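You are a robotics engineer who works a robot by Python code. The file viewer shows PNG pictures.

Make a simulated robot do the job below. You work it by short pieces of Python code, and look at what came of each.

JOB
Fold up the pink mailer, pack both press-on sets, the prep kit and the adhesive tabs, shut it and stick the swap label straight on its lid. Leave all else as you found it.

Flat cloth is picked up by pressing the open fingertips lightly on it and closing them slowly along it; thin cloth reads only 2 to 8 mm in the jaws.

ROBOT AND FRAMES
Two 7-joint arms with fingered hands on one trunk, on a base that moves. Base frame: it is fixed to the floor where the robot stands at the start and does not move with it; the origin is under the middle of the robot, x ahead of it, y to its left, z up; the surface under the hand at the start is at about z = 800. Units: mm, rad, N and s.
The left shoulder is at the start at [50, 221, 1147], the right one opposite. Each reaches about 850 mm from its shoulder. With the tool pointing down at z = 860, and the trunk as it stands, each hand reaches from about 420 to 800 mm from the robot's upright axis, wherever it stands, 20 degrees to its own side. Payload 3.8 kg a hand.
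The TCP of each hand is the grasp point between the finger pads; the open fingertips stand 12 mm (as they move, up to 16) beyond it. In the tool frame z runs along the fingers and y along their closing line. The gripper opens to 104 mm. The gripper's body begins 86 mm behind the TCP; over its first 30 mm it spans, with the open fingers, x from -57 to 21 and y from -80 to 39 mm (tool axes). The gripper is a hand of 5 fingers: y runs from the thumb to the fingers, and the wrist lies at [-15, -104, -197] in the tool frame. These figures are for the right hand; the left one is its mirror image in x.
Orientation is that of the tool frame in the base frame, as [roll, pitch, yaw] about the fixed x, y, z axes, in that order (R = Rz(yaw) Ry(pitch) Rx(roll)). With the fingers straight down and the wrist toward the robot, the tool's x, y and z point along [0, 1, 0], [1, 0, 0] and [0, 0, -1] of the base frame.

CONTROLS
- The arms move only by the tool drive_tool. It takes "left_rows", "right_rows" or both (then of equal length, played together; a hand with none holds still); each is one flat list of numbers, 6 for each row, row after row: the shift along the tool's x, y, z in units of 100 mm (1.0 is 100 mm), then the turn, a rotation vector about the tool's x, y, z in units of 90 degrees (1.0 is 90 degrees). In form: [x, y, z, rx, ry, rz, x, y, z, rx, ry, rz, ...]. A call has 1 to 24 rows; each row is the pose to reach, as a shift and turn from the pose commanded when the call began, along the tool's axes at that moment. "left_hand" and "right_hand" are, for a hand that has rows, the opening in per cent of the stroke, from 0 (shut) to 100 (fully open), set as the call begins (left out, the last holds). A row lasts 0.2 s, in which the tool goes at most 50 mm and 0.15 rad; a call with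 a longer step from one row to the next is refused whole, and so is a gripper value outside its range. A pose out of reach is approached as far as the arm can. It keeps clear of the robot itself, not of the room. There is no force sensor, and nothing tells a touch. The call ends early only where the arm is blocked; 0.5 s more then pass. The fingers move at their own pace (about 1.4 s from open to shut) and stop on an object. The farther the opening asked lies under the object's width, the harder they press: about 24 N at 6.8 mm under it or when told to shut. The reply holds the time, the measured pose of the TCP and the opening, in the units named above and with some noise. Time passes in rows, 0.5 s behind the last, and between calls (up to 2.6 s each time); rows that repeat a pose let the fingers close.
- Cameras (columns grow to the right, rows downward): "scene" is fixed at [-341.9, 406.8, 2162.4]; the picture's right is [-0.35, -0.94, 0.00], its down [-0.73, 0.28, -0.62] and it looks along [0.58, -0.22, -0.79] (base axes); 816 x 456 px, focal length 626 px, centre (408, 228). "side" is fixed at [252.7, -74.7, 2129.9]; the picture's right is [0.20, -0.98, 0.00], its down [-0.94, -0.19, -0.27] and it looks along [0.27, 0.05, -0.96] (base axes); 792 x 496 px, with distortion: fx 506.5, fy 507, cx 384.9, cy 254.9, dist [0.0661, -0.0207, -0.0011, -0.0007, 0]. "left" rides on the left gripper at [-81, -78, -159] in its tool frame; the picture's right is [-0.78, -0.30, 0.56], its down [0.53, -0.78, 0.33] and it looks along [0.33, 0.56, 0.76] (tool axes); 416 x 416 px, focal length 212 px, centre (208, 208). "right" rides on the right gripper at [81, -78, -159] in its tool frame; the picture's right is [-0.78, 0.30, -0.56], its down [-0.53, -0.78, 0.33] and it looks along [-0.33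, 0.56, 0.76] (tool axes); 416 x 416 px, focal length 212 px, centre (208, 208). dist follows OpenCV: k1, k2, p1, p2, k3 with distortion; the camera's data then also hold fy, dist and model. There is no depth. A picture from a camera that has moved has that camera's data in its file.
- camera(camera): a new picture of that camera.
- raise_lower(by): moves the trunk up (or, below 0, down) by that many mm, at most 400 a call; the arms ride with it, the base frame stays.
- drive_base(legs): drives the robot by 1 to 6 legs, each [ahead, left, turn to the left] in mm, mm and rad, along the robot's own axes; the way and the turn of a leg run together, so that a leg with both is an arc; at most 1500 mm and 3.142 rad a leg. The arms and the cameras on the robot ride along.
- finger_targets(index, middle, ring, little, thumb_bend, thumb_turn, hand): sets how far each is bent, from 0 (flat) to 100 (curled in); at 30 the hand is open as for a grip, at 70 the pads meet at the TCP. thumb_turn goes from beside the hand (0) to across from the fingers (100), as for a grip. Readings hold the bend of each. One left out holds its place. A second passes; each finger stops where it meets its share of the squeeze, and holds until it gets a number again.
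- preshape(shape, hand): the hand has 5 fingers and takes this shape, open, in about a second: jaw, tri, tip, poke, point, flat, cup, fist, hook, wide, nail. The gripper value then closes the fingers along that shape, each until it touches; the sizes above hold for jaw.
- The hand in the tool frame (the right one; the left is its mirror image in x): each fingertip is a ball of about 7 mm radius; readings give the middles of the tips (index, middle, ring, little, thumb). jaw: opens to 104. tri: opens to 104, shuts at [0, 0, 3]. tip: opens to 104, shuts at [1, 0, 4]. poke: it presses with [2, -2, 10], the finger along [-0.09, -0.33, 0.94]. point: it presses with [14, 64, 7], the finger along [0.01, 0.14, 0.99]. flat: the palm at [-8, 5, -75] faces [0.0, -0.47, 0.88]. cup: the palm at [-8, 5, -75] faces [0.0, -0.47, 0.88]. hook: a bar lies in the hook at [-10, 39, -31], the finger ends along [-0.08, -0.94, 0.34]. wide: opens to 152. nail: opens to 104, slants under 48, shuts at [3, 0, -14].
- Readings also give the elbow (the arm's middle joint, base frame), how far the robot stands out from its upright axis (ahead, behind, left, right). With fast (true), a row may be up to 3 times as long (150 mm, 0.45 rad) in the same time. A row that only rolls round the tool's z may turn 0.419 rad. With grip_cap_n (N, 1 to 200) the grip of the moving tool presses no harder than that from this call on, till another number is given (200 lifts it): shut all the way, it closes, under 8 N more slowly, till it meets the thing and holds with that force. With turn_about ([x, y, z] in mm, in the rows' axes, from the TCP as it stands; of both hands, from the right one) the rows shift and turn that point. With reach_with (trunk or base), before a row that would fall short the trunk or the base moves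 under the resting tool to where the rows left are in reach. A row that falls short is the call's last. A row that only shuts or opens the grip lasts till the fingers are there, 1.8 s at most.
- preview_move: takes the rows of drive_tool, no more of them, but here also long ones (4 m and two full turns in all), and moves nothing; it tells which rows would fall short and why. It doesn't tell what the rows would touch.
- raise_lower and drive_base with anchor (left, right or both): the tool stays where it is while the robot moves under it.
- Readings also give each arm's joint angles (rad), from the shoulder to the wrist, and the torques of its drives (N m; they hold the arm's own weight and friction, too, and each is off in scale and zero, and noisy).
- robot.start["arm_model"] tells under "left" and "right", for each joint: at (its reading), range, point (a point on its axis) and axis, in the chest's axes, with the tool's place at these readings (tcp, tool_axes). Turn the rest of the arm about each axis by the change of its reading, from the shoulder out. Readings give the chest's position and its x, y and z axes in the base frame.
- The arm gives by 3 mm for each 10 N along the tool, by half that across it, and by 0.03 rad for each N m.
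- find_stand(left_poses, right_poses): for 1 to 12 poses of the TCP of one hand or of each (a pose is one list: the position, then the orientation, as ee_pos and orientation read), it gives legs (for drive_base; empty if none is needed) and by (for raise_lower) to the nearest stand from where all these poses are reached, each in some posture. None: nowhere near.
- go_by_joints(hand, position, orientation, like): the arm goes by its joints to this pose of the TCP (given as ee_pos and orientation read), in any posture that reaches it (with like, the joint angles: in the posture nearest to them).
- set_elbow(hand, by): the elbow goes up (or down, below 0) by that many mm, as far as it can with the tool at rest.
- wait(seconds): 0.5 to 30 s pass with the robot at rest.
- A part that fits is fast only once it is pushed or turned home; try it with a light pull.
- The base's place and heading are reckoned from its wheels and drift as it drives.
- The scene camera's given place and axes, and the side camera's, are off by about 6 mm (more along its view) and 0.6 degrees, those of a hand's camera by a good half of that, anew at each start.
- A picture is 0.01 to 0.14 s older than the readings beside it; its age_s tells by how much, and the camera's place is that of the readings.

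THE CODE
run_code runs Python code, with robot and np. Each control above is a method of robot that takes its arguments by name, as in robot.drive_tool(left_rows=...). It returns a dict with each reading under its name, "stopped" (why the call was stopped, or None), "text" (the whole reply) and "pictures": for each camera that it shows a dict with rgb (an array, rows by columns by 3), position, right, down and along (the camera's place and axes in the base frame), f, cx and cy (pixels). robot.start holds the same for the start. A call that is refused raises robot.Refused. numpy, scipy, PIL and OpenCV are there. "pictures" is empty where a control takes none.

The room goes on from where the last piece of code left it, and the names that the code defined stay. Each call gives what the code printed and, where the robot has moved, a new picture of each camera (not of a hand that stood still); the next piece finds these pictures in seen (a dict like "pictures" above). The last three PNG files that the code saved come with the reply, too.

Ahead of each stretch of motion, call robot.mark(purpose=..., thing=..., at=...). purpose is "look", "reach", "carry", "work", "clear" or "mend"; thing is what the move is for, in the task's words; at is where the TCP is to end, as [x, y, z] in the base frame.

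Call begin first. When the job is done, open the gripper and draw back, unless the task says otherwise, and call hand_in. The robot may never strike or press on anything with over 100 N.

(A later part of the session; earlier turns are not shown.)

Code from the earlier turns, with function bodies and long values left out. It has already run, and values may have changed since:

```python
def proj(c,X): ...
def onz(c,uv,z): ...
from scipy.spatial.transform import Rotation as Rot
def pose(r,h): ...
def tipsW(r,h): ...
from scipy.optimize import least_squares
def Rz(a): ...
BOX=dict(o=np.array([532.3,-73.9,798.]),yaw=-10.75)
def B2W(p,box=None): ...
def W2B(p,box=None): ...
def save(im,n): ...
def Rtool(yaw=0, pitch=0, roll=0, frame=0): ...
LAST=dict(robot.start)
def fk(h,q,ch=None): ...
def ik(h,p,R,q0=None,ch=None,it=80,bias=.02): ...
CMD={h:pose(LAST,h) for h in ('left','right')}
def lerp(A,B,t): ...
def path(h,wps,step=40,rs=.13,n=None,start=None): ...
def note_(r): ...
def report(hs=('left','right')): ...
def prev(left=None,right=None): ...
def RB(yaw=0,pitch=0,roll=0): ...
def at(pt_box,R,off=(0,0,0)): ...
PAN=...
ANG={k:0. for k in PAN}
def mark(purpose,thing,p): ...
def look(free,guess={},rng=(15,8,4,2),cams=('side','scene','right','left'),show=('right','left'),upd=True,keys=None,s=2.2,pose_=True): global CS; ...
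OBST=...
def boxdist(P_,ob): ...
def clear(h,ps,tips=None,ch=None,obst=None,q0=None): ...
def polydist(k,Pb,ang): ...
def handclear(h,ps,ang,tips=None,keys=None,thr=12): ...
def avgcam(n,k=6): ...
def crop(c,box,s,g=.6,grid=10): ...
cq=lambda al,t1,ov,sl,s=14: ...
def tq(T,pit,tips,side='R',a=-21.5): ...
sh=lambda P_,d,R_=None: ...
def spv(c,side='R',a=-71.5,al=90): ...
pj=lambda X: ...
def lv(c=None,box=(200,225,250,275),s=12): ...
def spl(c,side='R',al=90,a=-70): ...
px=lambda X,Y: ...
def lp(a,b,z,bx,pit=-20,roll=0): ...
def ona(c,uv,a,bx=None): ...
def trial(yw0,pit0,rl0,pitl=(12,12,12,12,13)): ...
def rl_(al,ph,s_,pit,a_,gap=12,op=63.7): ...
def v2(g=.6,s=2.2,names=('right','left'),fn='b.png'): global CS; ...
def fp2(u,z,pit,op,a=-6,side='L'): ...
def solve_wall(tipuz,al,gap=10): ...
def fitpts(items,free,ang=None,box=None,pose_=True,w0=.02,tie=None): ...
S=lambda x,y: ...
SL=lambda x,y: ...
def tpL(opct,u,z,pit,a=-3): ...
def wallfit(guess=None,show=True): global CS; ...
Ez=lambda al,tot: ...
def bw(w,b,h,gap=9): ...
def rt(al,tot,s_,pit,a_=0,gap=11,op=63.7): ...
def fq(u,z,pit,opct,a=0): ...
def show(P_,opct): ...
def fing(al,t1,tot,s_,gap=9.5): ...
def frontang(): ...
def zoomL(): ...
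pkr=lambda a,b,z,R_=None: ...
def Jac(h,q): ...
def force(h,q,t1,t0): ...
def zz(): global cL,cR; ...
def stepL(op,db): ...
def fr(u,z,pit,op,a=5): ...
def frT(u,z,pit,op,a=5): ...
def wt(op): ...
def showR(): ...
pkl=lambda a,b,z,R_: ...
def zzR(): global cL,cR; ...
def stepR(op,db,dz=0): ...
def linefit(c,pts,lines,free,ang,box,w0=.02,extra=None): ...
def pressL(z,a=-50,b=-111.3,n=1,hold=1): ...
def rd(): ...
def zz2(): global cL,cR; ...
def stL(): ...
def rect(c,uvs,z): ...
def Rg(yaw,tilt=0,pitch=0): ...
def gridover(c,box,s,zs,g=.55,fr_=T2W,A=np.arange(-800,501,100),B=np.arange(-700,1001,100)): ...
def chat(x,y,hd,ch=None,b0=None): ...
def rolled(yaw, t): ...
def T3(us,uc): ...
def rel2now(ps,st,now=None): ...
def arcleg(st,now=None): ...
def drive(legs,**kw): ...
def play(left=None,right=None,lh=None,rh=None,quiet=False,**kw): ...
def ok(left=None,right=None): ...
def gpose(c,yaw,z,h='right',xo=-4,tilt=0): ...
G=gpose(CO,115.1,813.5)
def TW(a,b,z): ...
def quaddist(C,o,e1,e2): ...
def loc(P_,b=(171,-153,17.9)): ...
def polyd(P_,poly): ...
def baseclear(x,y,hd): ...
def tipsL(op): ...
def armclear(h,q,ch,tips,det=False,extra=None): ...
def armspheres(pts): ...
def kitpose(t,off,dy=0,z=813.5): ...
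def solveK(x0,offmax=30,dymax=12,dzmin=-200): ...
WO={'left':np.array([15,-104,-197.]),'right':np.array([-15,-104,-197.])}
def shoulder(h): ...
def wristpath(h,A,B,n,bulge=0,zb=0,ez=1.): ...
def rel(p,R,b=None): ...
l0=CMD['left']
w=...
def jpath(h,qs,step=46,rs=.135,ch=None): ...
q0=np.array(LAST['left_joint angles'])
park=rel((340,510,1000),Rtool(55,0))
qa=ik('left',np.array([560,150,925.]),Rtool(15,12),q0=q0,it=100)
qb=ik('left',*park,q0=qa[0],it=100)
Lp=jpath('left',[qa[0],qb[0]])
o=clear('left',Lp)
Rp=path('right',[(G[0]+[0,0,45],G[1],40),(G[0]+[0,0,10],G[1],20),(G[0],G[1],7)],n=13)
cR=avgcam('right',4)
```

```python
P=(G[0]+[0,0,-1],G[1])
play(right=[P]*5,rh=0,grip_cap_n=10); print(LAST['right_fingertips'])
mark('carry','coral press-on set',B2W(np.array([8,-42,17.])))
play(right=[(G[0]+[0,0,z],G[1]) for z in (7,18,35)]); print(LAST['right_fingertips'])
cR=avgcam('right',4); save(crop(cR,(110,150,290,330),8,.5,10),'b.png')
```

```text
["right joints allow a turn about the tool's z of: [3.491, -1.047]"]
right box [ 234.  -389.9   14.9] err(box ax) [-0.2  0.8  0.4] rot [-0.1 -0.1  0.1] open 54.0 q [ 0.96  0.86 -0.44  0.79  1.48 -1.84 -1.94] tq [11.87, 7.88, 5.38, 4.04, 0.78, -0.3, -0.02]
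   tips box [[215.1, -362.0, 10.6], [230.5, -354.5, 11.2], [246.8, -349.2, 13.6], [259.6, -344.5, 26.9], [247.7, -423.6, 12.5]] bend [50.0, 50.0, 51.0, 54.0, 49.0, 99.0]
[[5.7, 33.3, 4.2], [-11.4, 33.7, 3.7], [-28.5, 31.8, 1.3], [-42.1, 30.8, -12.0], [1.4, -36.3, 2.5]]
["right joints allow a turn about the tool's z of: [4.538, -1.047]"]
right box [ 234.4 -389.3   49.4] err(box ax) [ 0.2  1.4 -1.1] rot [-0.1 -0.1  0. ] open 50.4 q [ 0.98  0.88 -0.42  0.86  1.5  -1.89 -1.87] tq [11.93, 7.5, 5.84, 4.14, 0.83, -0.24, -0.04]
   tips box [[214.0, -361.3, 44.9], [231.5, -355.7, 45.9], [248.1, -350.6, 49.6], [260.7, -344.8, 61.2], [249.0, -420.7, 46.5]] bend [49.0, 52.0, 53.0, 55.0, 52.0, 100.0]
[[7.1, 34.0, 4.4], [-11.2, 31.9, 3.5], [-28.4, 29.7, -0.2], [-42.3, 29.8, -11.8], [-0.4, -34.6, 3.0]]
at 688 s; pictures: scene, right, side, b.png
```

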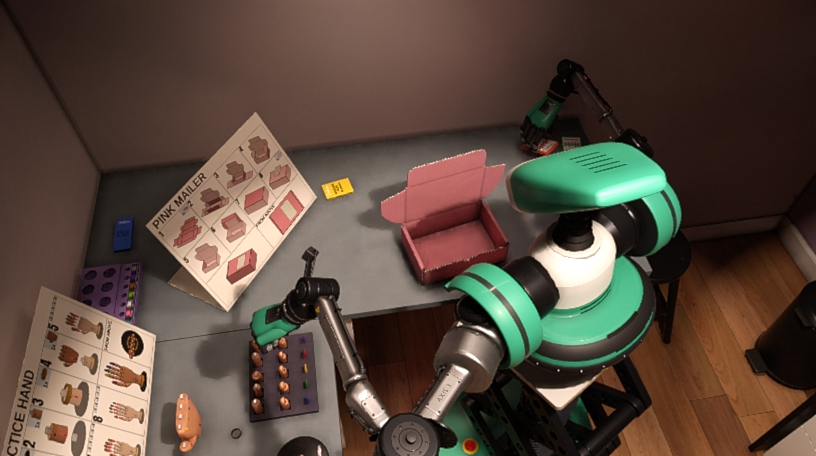

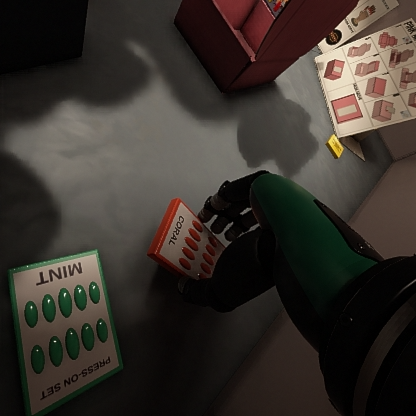

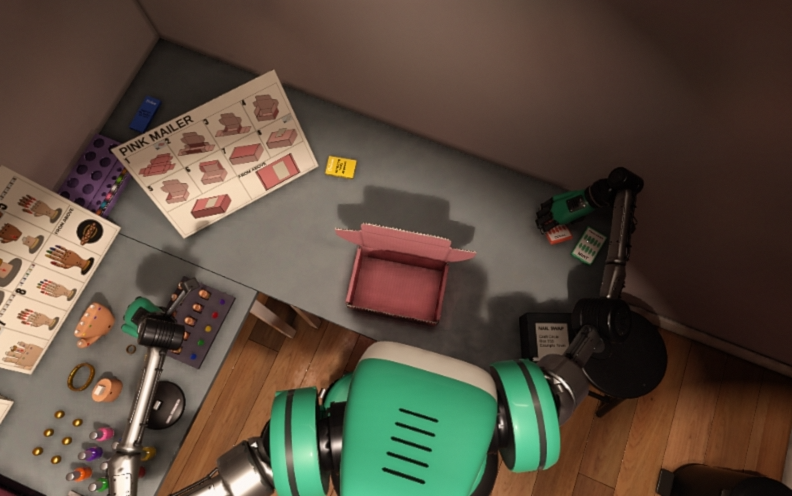

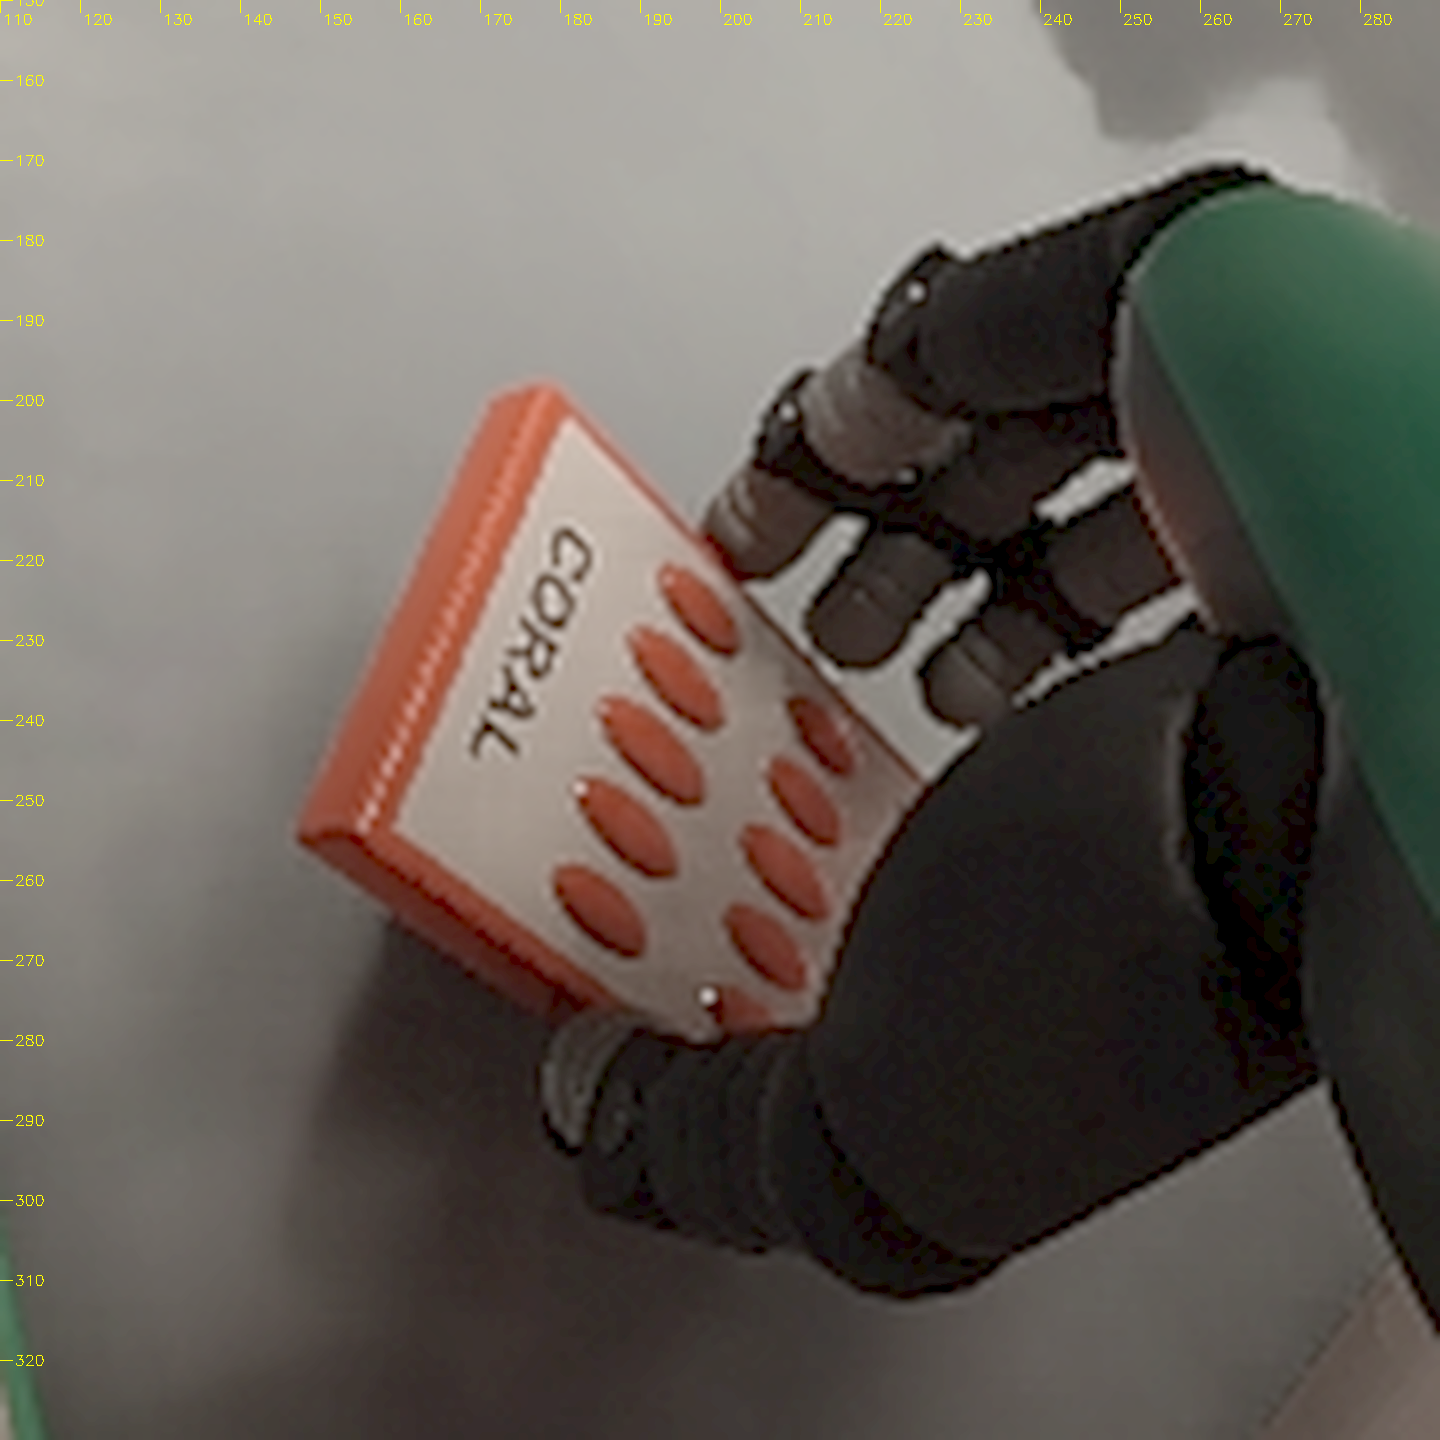

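```python
def fititem(c,h,dims,pts,lines,x0=None):
    p,R=pose(LAST,h)
    def W(x,q): return p+(x[:3]+Rot.from_rotvec(x[3:6]).apply(np.array(q,float)*np.array([dims[0]/2,dims[1]/2,x[6]/2])))@R.T
    def rs(x):
        r=[]
        for q,uv in pts: r+=list(proj(c,W(x,[q]))[0]-uv)
        for q1,q2,uv in lines:
            A,B=proj(c,W(x,[q1,q2])); t=(B-A)/np.linalg.norm(B-A); d=np.array(uv)-A; r.append(t[0]*d[1]-t[1]*d[0])
        return np.r_[r,(x[6]-dims[2])*.3,x[1]*.3]
    s=least_squares(rs,np.array(x0 or [-4,0,12,0,.3,0,dims[2]],float)); x=s.x
    print('centre',x[:3].round(1),'rot',np.degrees(x[3:6]).round(1),'t',x[6].round(1),s.fun.round(1))
    Ri=Rot.from_rotvec(x[3:6]); print('tips in item',Ri.inv().apply(np.array(LAST[h+'_fingertips'])-x[:3]).round(1).tolist())
    print('lowest z',W(x,[[a,b,1] for a in(-1,1) for b in(-1,1)])[:,2].min().round(1)-798); return x
x=fititem(cR,'right',(94,55.5,10),[((1,1,-1),(178.7,197.5)),((1,-1,-1),(154.8,254)),((1,1,1),(171,200.7)),((1,-1,1),(147,254.7))],[((1,1,-1),(-1,1,-1),(225.5,248)),((1,-1,-1),(-1,-1,-1),(184,276.5)),((1,-1,1),(-1,-1,1),(177,277.5))])
```

```text
centre [-1.4 -2.7  8.6] rot [ 5.2 21.1 -0.6] t 9.2 [ 0.1  0.6  0.   0.1  0.2 -0.4 -0.6  0.3 -0.3  0.6  0.5 -0.2 -0.8]
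tips in item [[9.7, 36.4, -4.2], [-7.1, 33.7, -11.4], [-21.8, 30.8, -20.8], [-30.6, 29.5, -36.6], [2.7, -32.3, -2.0]]
lowest z 17.200000000000045
at 688 s; pictures: none, as the robot has not moved
```

```python
def itempts(x,dims): return x[:3]+Rot.from_rotvec(x[3:6]).apply(np.array([[a,b,c] for a in(-1,0,1) for b in(-1,1) for c in(-1,1)])*np.array(dims)/2)
def chk(h,ps,item=None,tips=None,thr=14,ang=None):
    for i,p in enumerate(ps):
        d=handclear(h,p,ang or ANG,tips=tips,thr=thr); s=''
        if item is not None:
            C=p[0]+item@p[1].T; dd={k:round(polydist(k,W2B(C),ang or ANG).min()) for k in PAN}; dd.update({k:round(boxdist(C,v).min()) for k,v in OBST.items()}); s={k:v for k,v in dd.items() if v<thr}
        if d or s: print(i,W2B(p[0]).round(0),d,s)
def carryplan(b,z,a=6,pre=None):
    PL=at((a,b,z),RB(90,0),(-2,0,0))
    w=(pre or [])+[(np.array([625,-350,932.]),rolled(115,4)),(np.array([548,-275,932.]),rolled(115,0)),(np.array([540,-170,928.]),rolled(102,0)),(PL[0]+[-4,0,105-z+17],RB(92,0)),(PL[0]+[0,0,35],PL[1],35),(PL[0]+[0,0,8],PL[1],16),(PL[0],PL[1],8)]
    return path('right',w,step=42),PL
Rp,PL=carryplan(-42,17.5,pre=[(np.array([740,-405,895.]),rolled(115,8))])
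IT=itempts(x,(94,55.5,10)); chk('right',Rp,IT); o=clear('right',Rp); print([(round(v[0][3],2),round(v[0][5],2)) for v in o]); t=prev(None,Rp)
```

```text
11 [ -1. -51. 123.] {'lid': (12.5, 10), 'tuck': (10.0, 11)} {}
12 [  2. -42.  96.] {'lid': (10.5, 11), 'tuck': (12.0, 11)} {}
13 [  3. -42.  61.] {'lid': (11.8, 11)} {}
14 [  4. -42.  41.] {'lid': (13.0, 11)} {'base': 6, 'table': 8}
15 [  4. -42.  25.] {'base': (11.1, 18)} {'base': 0, 'table': -7}
16 [  4. -42.  18.] {'base': (3.3, 18)} {'base': 0, 'table': -15}
right n 17 ikerr 0.0 q [ 0.59  0.83 -0.79  2.17  1.09 -1.16 -0.3 ] elbow [ 461. -494.  963.] min elbow z 963 {('table', 'hand'): (5, 16, 18), ('stand', 'arm'): (31, 16, 0), ('label', 'arm'): (31, 16, 0)}
[(np.float64(1.22), np.float64(-1.82)), (np.float64(1.47), np.float64(-1.73)), (np.float64(1.66), np.float64(-1.67)), (np.float64(1.83), np.float64(-1.62)), (np.float64(1.98), np.float64(-1.62)), (np.float64(2.11), np.float64(-1.59)), (np.float64(2.22), np.float64(-1.53)), (np.float64(2.3), np.float64(-1.39)), (np.float64(2.33), np.float64(-1.27)), (np.float64(2.35), np.float64(-1.31)), (np.float64(2.33), np.float64(-1.35)), (np.float64(2.28), np.float64(-1.37)), (np.float64(2.25), np.float64(-1.32)), (np.float64(2.23), np.float64(-1.25)), (np.float64(2.2), np.float64(-1.2)), (np.float64(2.18), np.float64(-1.17)), (np.float64(2.17), np.float64(-1.16))]
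every row is in reach
at 688 s; pictures: scene, side
```

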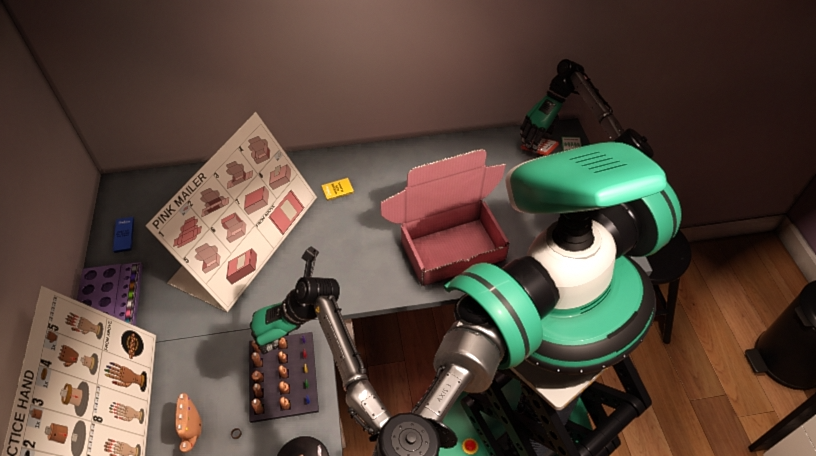

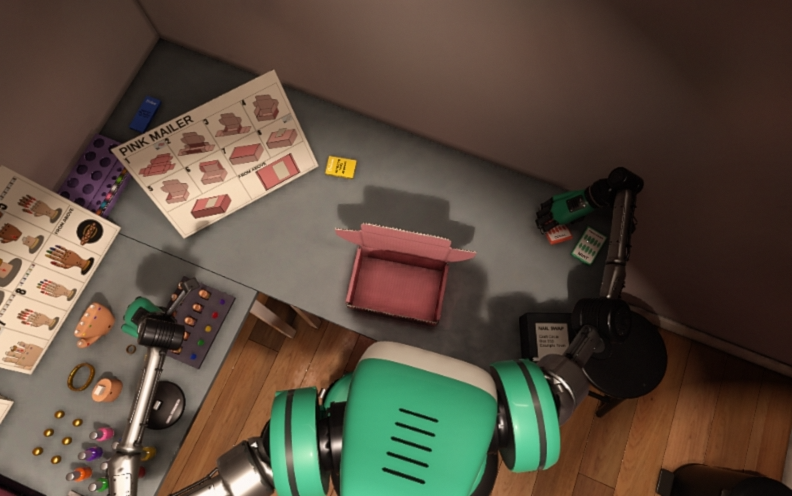

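```python
def carryplan(b,z,a=1,pre=None):
    PL=at((a,b,z),RB(90,0),(-2,0,0))
    w=(pre or [])+[(np.array([625,-350,932.]),rolled(115,4)),(np.array([546,-275,932.]),rolled(115,0)),(np.array([536,-170,928.]),rolled(102,0)),(np.r_[PL[0][:2]+[-8,0],918],RB(91,0))]
    return path('right',w,step=42),PL
Rp,PL=carryplan(-42,17.5,pre=[(np.array([740,-405,895.]),rolled(115,8))]); chk('right',Rp,IT); ok(None,Rp)
play(right=Rp); print(LAST['right_elbow'],LAST['right_fingertips'])
nb,na=look(['front','back','lid'],rng=(6,3,2),cams=('right',),upd=False,show=('right',))
```

```text
every row is in reach
["right joints allow a turn about the tool's z of: [1.396, -3.316]"]
right box [-10.7 -42.3 117.1] err(box ax) [-1.7 -0.4 -2.9] rot [ 0.1 -0.4  0. ] open 49.3 q [ 0.72  0.78 -0.66  2.31  1.22 -1.4  -0.16] tq [8.21, 3.09, 7.02, 2.88, 0.29, 0.78, -0.07]
   tips box [[-17.1, -8.0, 112.8], [0.2, -11.1, 112.6], [16.1, -15.3, 118.6], [31.0, -11.8, 129.2], [-9.8, -75.3, 114.5]] bend [49.0, 52.0, 56.0, 55.0, 52.0, 100.0]
[487.2, -475.8, 976.1] [[5.8, 34.4, 4.3], [-11.4, 31.0, 4.6], [-27.3, 26.5, -1.3], [-42.3, 29.8, -11.8], [-0.3, -33.0, 2.5]]
fit [543.6 -43.3 798. ] 0.8 {'front': np.float64(85.4), 'back': np.float64(84.6), 'lid': np.float64(8.7)} n [117] med 0.39
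at 692 s; pictures: scene, right, side, a.png
```

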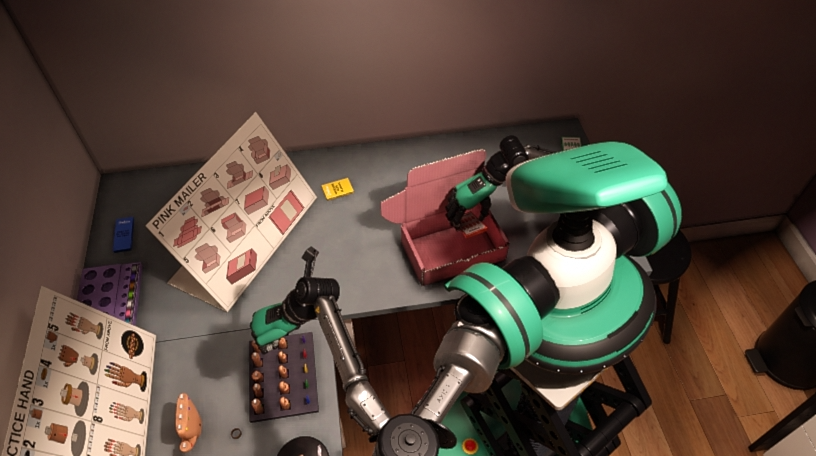

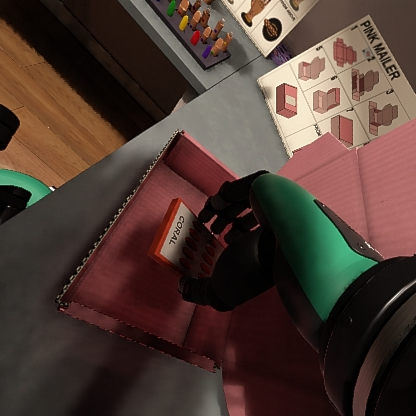

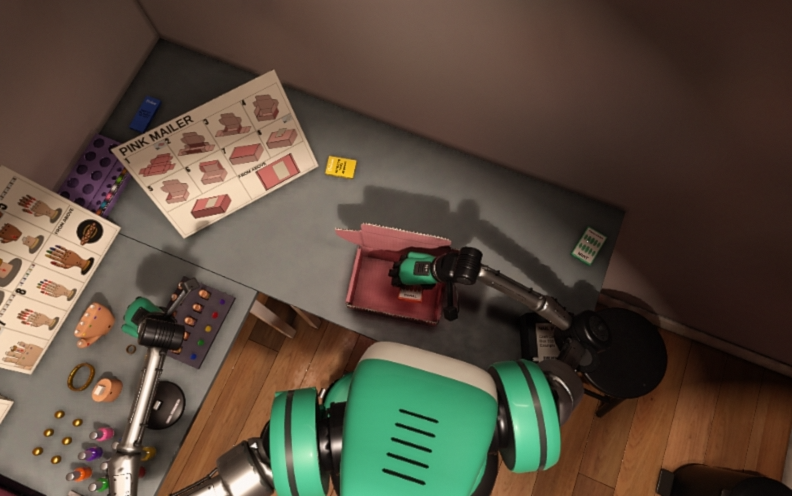

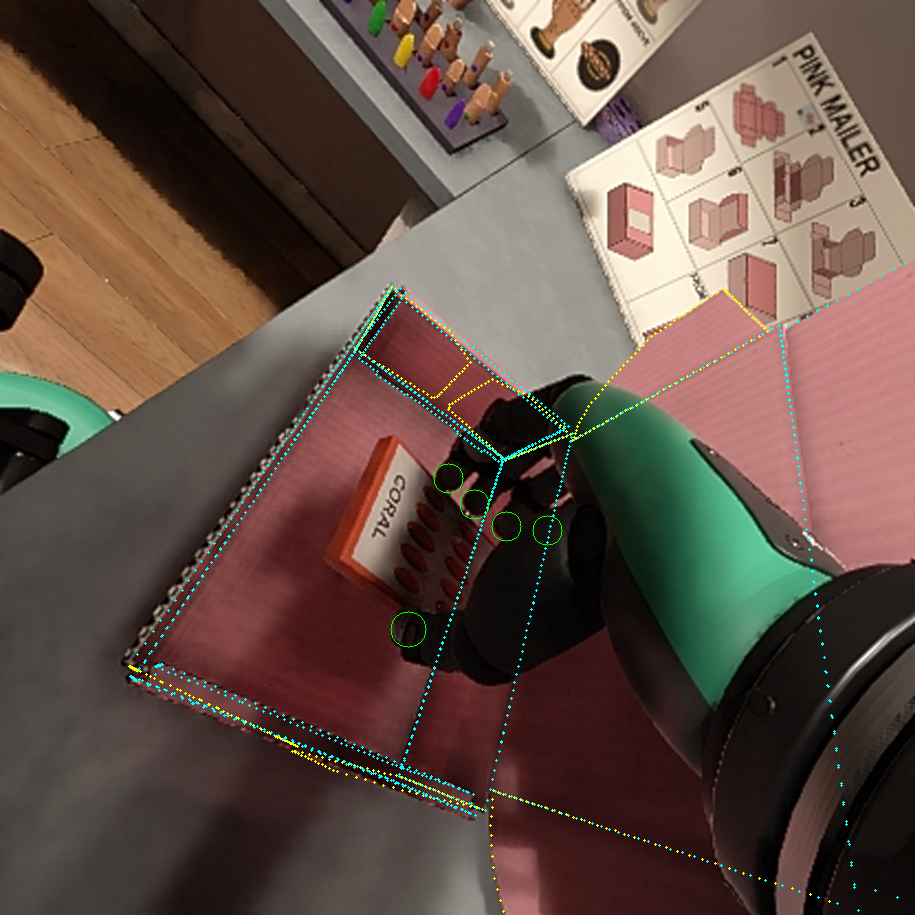

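```python
BOX.update(o=(nb['o']+BOX['o'])/2,yaw=.8); ANG.update(front=84.5,back=84.6,lid=9)
r=note_(robot.set_elbow(hand='right',by=45)); print(LAST['right_elbow']); report(['right'])
PL=at((3,-42,21.5),RB(90,0),(-2,0,0))
Rp=path('right',[(PL[0]+[-2,0,32],PL[1],35),(PL[0]+[0,0,10],PL[1],14),(PL[0],PL[1],6)]); chk('right',Rp,None); o=clear('right',Rp); ok(None,Rp)
play(right=Rp); print(LAST['right_elbow'])
cR=avgcam('right',4); save(crop(cR,(110,150,290,330),8,.4,10),'b.png')
```

```text
[501.2, -499.6, 1018.7]
right box [ -8.1 -40.  118.1] err(box ax) [-0.9  0.5 -1.9] rot [ 0.1 -0.1  0. ] open 49.3 q [ 0.89  0.9  -0.84  2.3   1.3  -1.26 -0.12] tq [8.71, 2.59, 7.99, 2.42, 0.25, 0.81, -0.11]
   tips box [[-14.5, -5.7, 113.8], [2.7, -8.8, 113.6], [18.7, -13.0, 119.5], [33.6, -9.4, 130.0], [-7.2, -73.0, 115.5]] bend [49.0, 52.0, 56.0, 55.0, 52.0, 100.0]
4 [  1. -42.  27.] {'base': (12.2, 23)} 
5 [  1. -42.  21.] {'base': (7.0, 23)} 
right n 6 ikerr 0.0 q [ 0.72  0.91 -0.95  2.19  1.13 -1.06 -0.23] elbow [ 478. -505.  993.] min elbow z 993 {('table', 'hand'): (9, 5, 23)}
every row is in reach
["right joints allow a turn about the tool's z of: [2.094, -3.142]"]
right box [  0.3 -38.7  28.8] err(box ax) [-0.7  3.3  7.3] rot [ 0.6 -0.5 -0.1] open 24.6 q [ 0.73  0.91 -0.93  2.2   1.13 -1.07 -0.22] tq [3.69, 5.69, 1.22, 0.31, -0.39, -1.38, -0.22]
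   tips box [[-5.4, -19.6, 24.6], [12.3, -19.0, 25.4], [27.5, -18.3, 28.2], [42.3, -20.2, 41.5], [-1.0, -55.6, 27.2]] bend [61.0, 60.0, 59.0, 62.0, 62.0, 100.0]
[477.6, -503.1, 989.9]
at 695 s; pictures: scene, right, side, b.png
```

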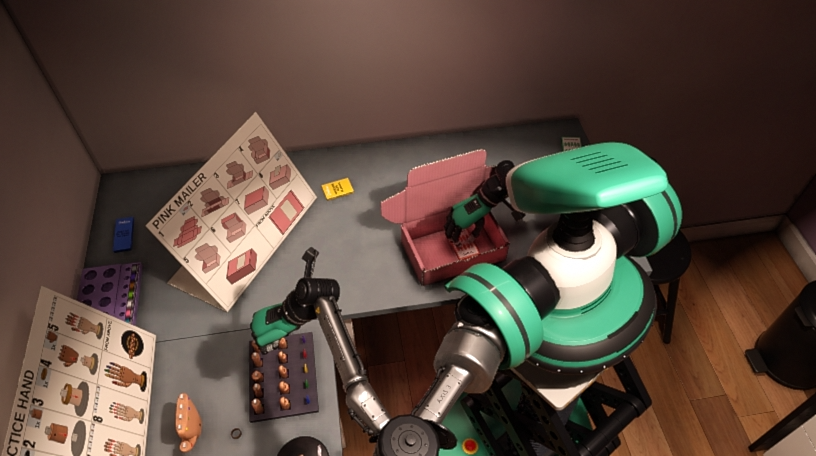

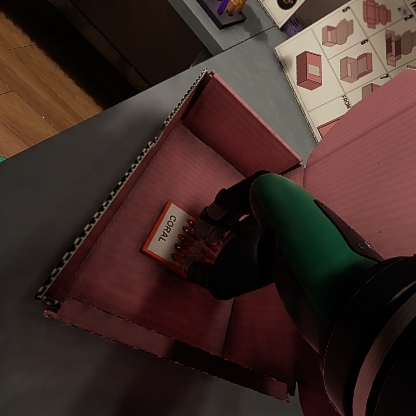

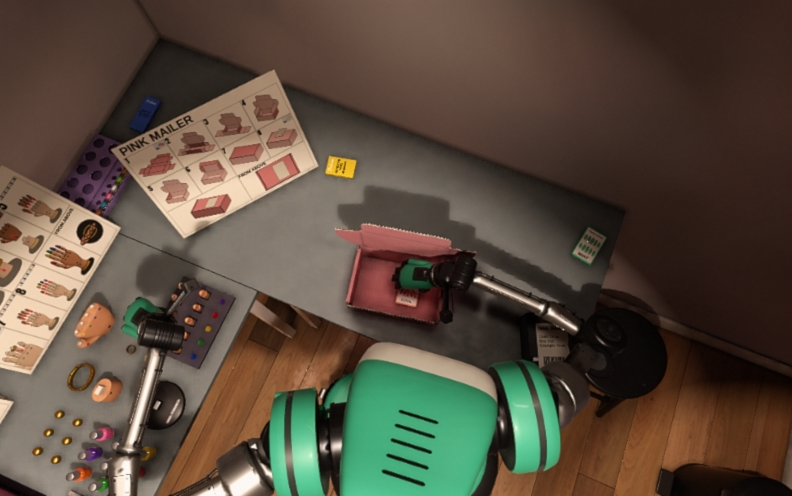

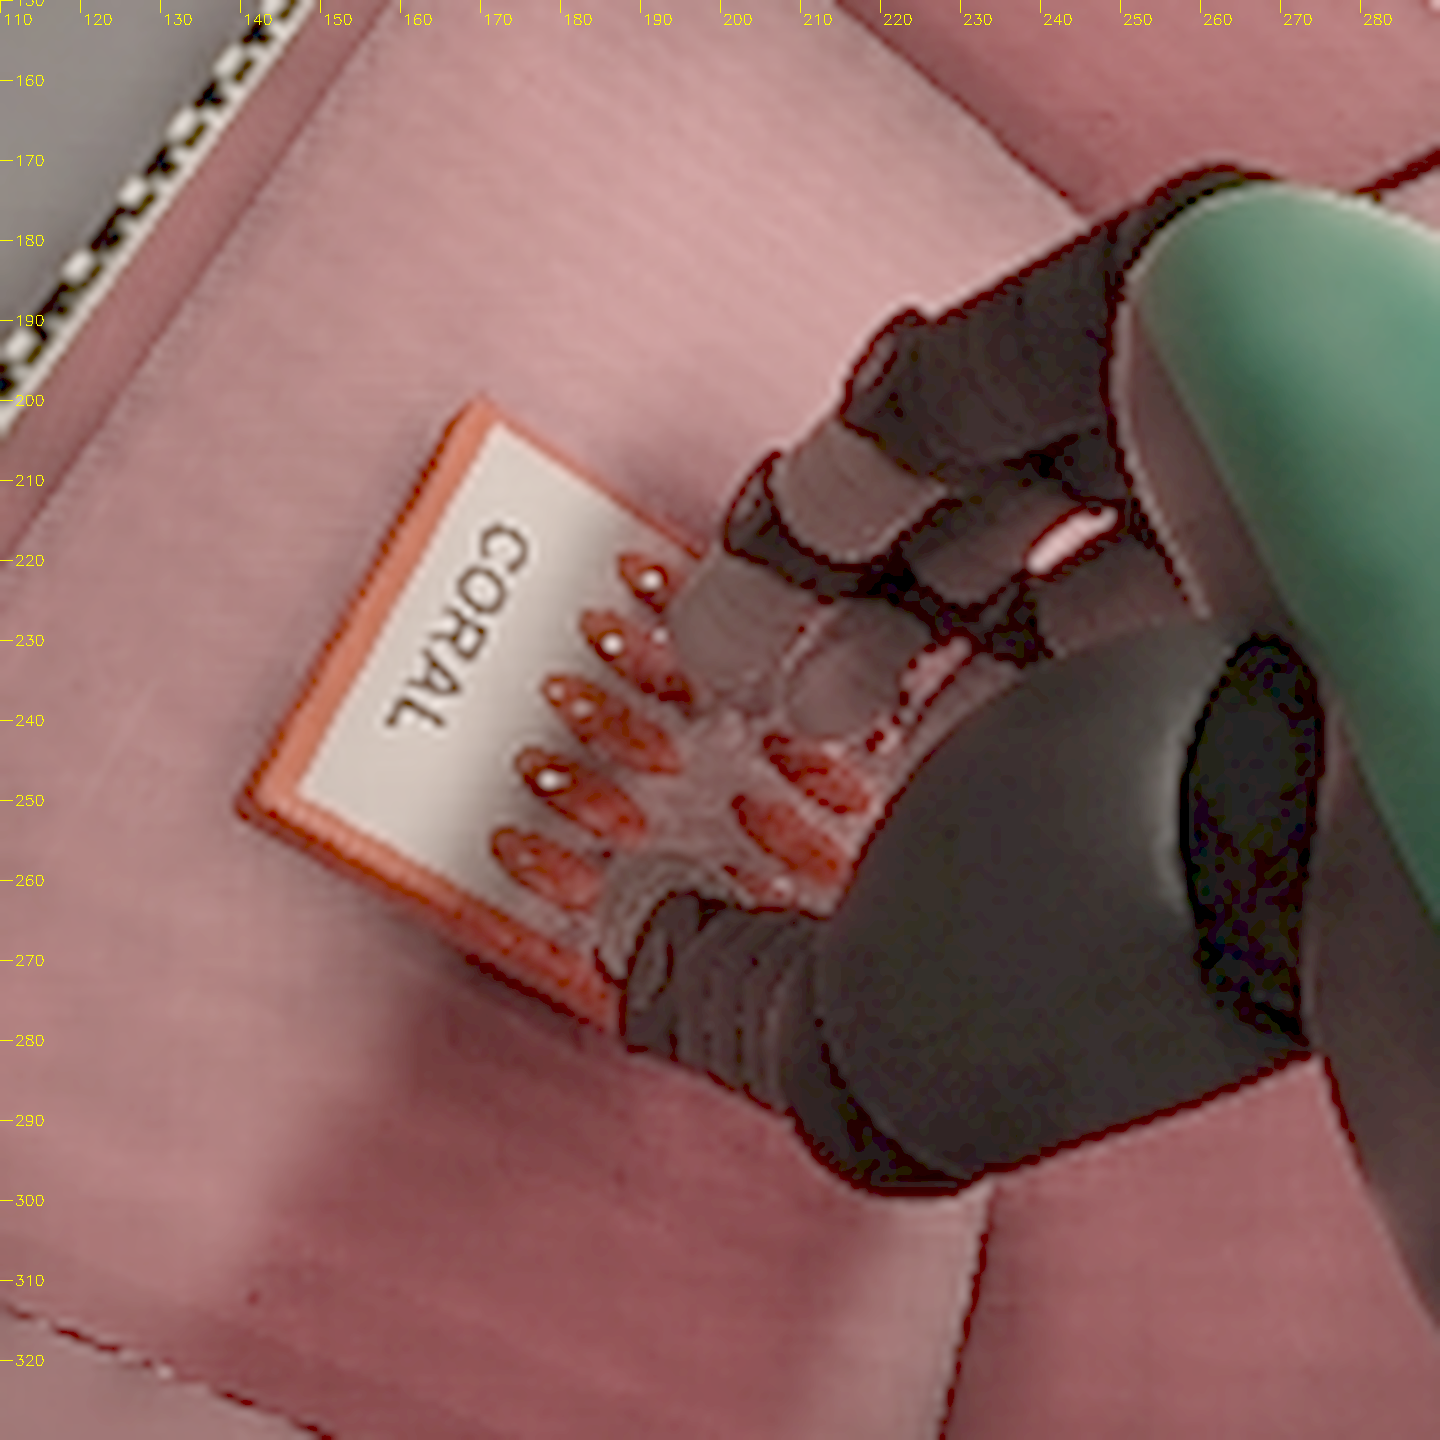

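```python
MI=np.array([767.4,-529.4,0]); MY=-22.4
G=gpose(MI,MY+90,813.0,xo=1)
r0=CMD['right']
w=[(r0[0]+[0,0,22],r0[1],14),(r0[0]+[-9,0,100],RB(91,0)),(np.array([536,-170,925.]),rolled(100,0)),(np.array([550,-275,928.]),rolled(108,0)),(np.array([640,-400,925.]),rolled(92,0)),(G[0]+[0,0,70],G[1])]
Rp=path('right',w,step=46); chk('right',Rp); o=clear('right',Rp); ok(None,Rp)
mark('reach','mint press-on set',G); play(right=Rp,rh=30)
note_(robot.preshape(shape='tip',hand='right')); print(LAST['right_fingertips'],LAST['right_elbow'])
cR=avgcam('right',6); save(crop(cR,(80,150,280,350),8,.45,10),'b.png')
```

```text
right n 15 ikerr 0.0 q [ 0.59  1.53 -0.61  1.22  2.22 -1.21 -1.35] elbow [ 418. -604. 1132.] min elbow z 996 {('table', 'hand'): (23, 0, 18)}
every row is in reach
["right joints allow a turn about the tool's z of: [1.222, -1.047]"]
right box [ 214.3 -492.2   84.4] err(box ax) [-1.9 -1.2 -0.6] rot [-0.   0.1  0.1] open 45.7 q [ 0.68  1.55 -0.72  1.24  2.25 -1.19 -1.36] tq [6.42, 13.0, 8.69, 0.18, 0.72, 0.21, -0.05]
   tips box [[220.0, -462.6, 80.6], [235.9, -469.4, 80.2], [252.1, -474.6, 83.4], [267.0, -478.5, 95.9], [202.0, -520.6, 81.1]] bend [52.0, 52.0, 53.0, 52.0, 52.0, 100.0]
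[[-0.3, 57.9, 1.8], [-8.4, -4.8, -45.2], [-25.8, -6.4, -51.0], [-35.2, -9.0, -57.0], [0.0, -59.0, 1.0]] [416.7, -605.7, 1132.8]
at 706 s; pictures: scene, right, side, b.png
```

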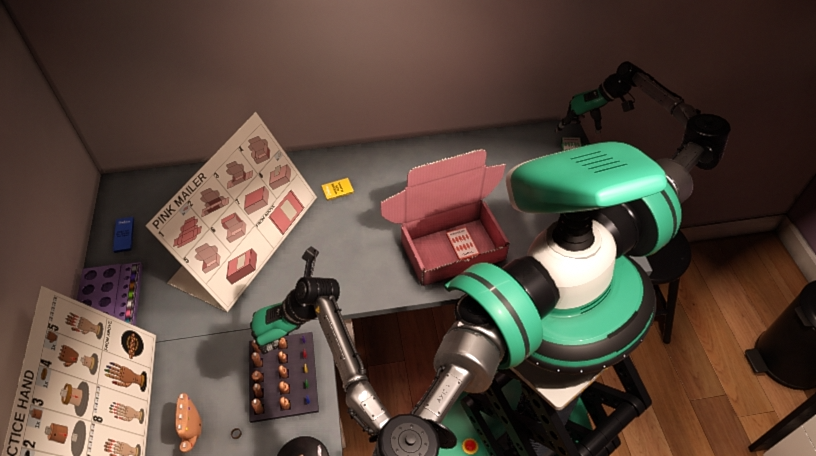

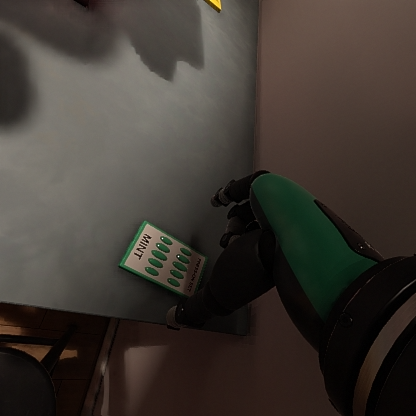

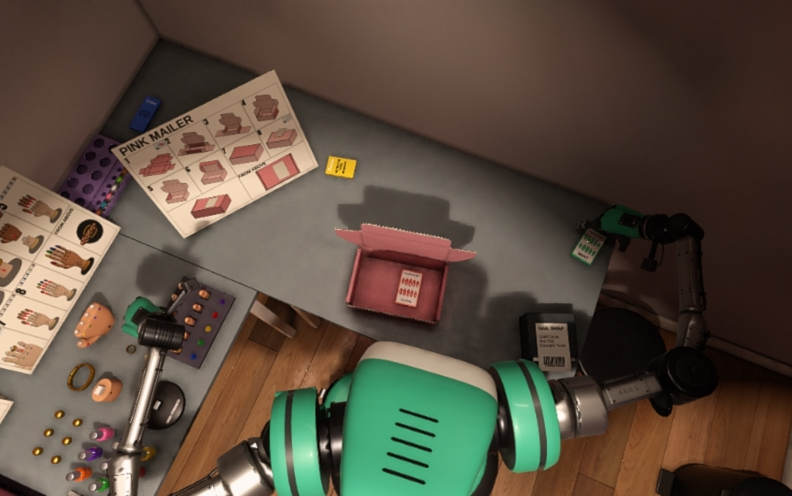

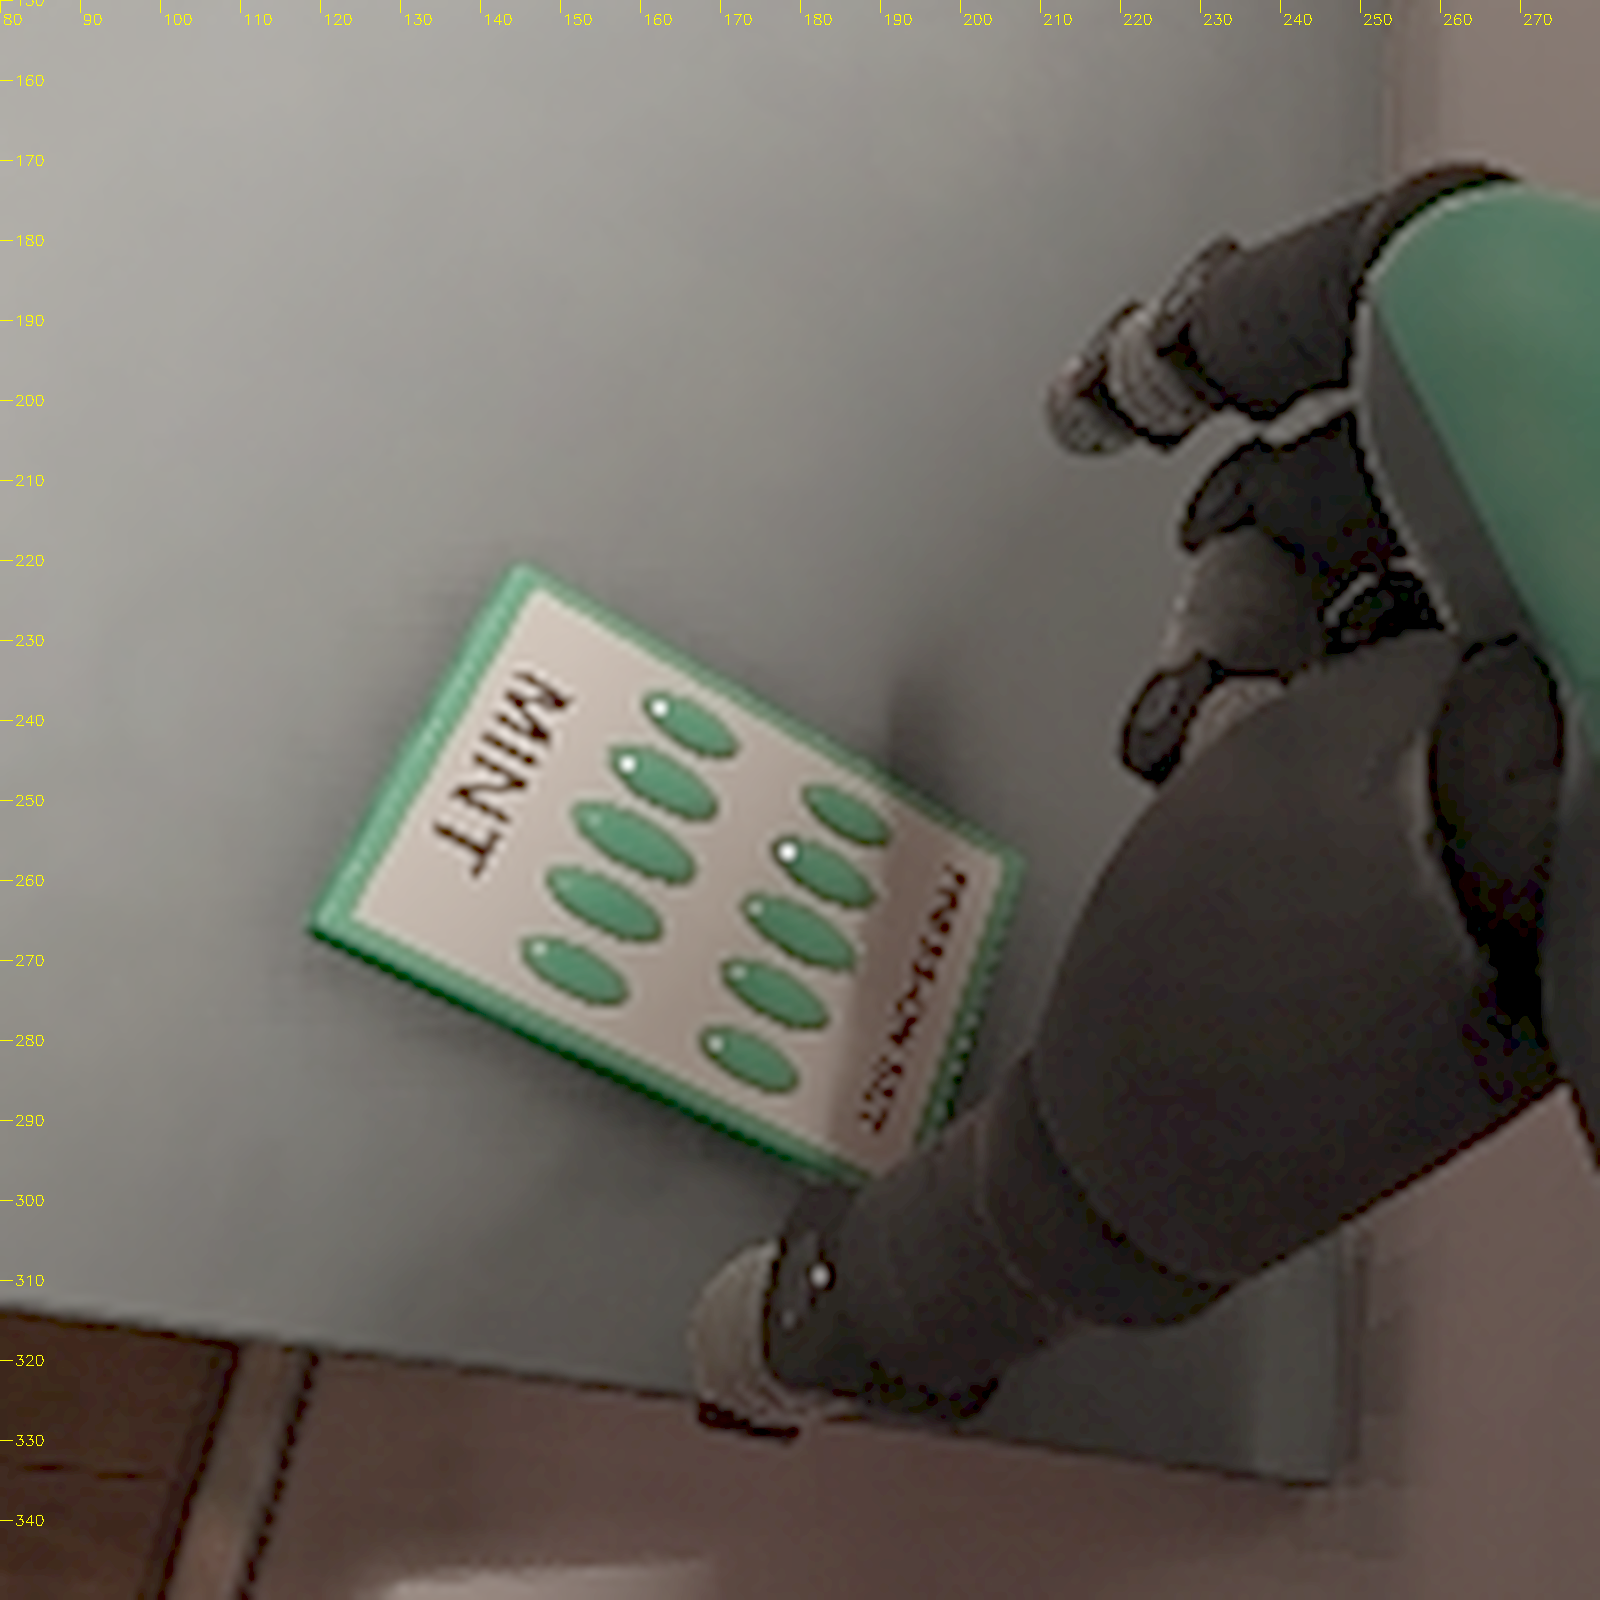

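```python
Q=np.array([np.ravel(onz(cR,np.array(u,float),809)) for u in [(145.5,220.3),(208.3,257.2),(120,265)]]); MI=(Q[1]+Q[2])/2; e=Q[1]-Q[0]; e2=Q[0]-Q[2]
MY=np.degrees(np.arctan2(e[1],e[0])); print(MI,MY,np.linalg.norm(e),np.degrees(np.arctan2(e2[1],e2[0])),np.linalg.norm(e2))
G=(np.r_[MI[:2],812.3],Rtool(MY+90,1.2))
Rp=path('right',[(G[0]+[0,0,22],G[1],25),(G[0]+[0,0,5],G[1],10),(G[0],G[1],5)]); ok(None,Rp)
play(right=Rp,rh=72); print(LAST['right_fingertips'],(tipsW(LAST,'right')-[0,0,798]).round(1))
cR=avgcam('right',4); save(crop(cR,(110,150,290,330),8,.45,10),'b.png')
```

```text
[ 767.13136432 -529.49543089  809.        ] -22.252039389368957 94.97316075864364 67.6065282569908 56.84428464367229
every row is in reach
["right joints allow a turn about the tool's z of: [0.698, -0.873]"]
right box [ 215.8 -490.6   15.4] err(box ax) [0.8 0.1 1.1] rot [-0.1  0.2 -0.1] open 71.1 q [ 0.62  1.44 -0.76  1.14  2.28 -1.11 -1.48] tq [7.39, 13.09, 8.56, -0.14, 0.67, -0.02, -0.12]
   tips box [[233.2, -450.2, 11.9], [222.8, -499.0, 62.0], [236.3, -507.7, 71.6], [245.5, -513.8, 77.3], [198.4, -531.4, 11.8]] bend [41.0, 93.0, 95.0, 96.0, 43.0, 100.0]
[[-0.1, 43.9, 4.3], [-9.6, -4.2, -46.7], [-25.5, -6.7, -56.4], [-36.3, -8.6, -62.1], [0.0, -44.4, 2.8]] [[ 784.7 -488.8   11.9]
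 [ 775.  -537.7   62. ]
 [ 788.7 -546.2   71.6]
 [ 797.9 -552.2   77.3]
 [ 751.1 -570.4   11.8]]
at 710 s; pictures: scene, right, side, b.png
```

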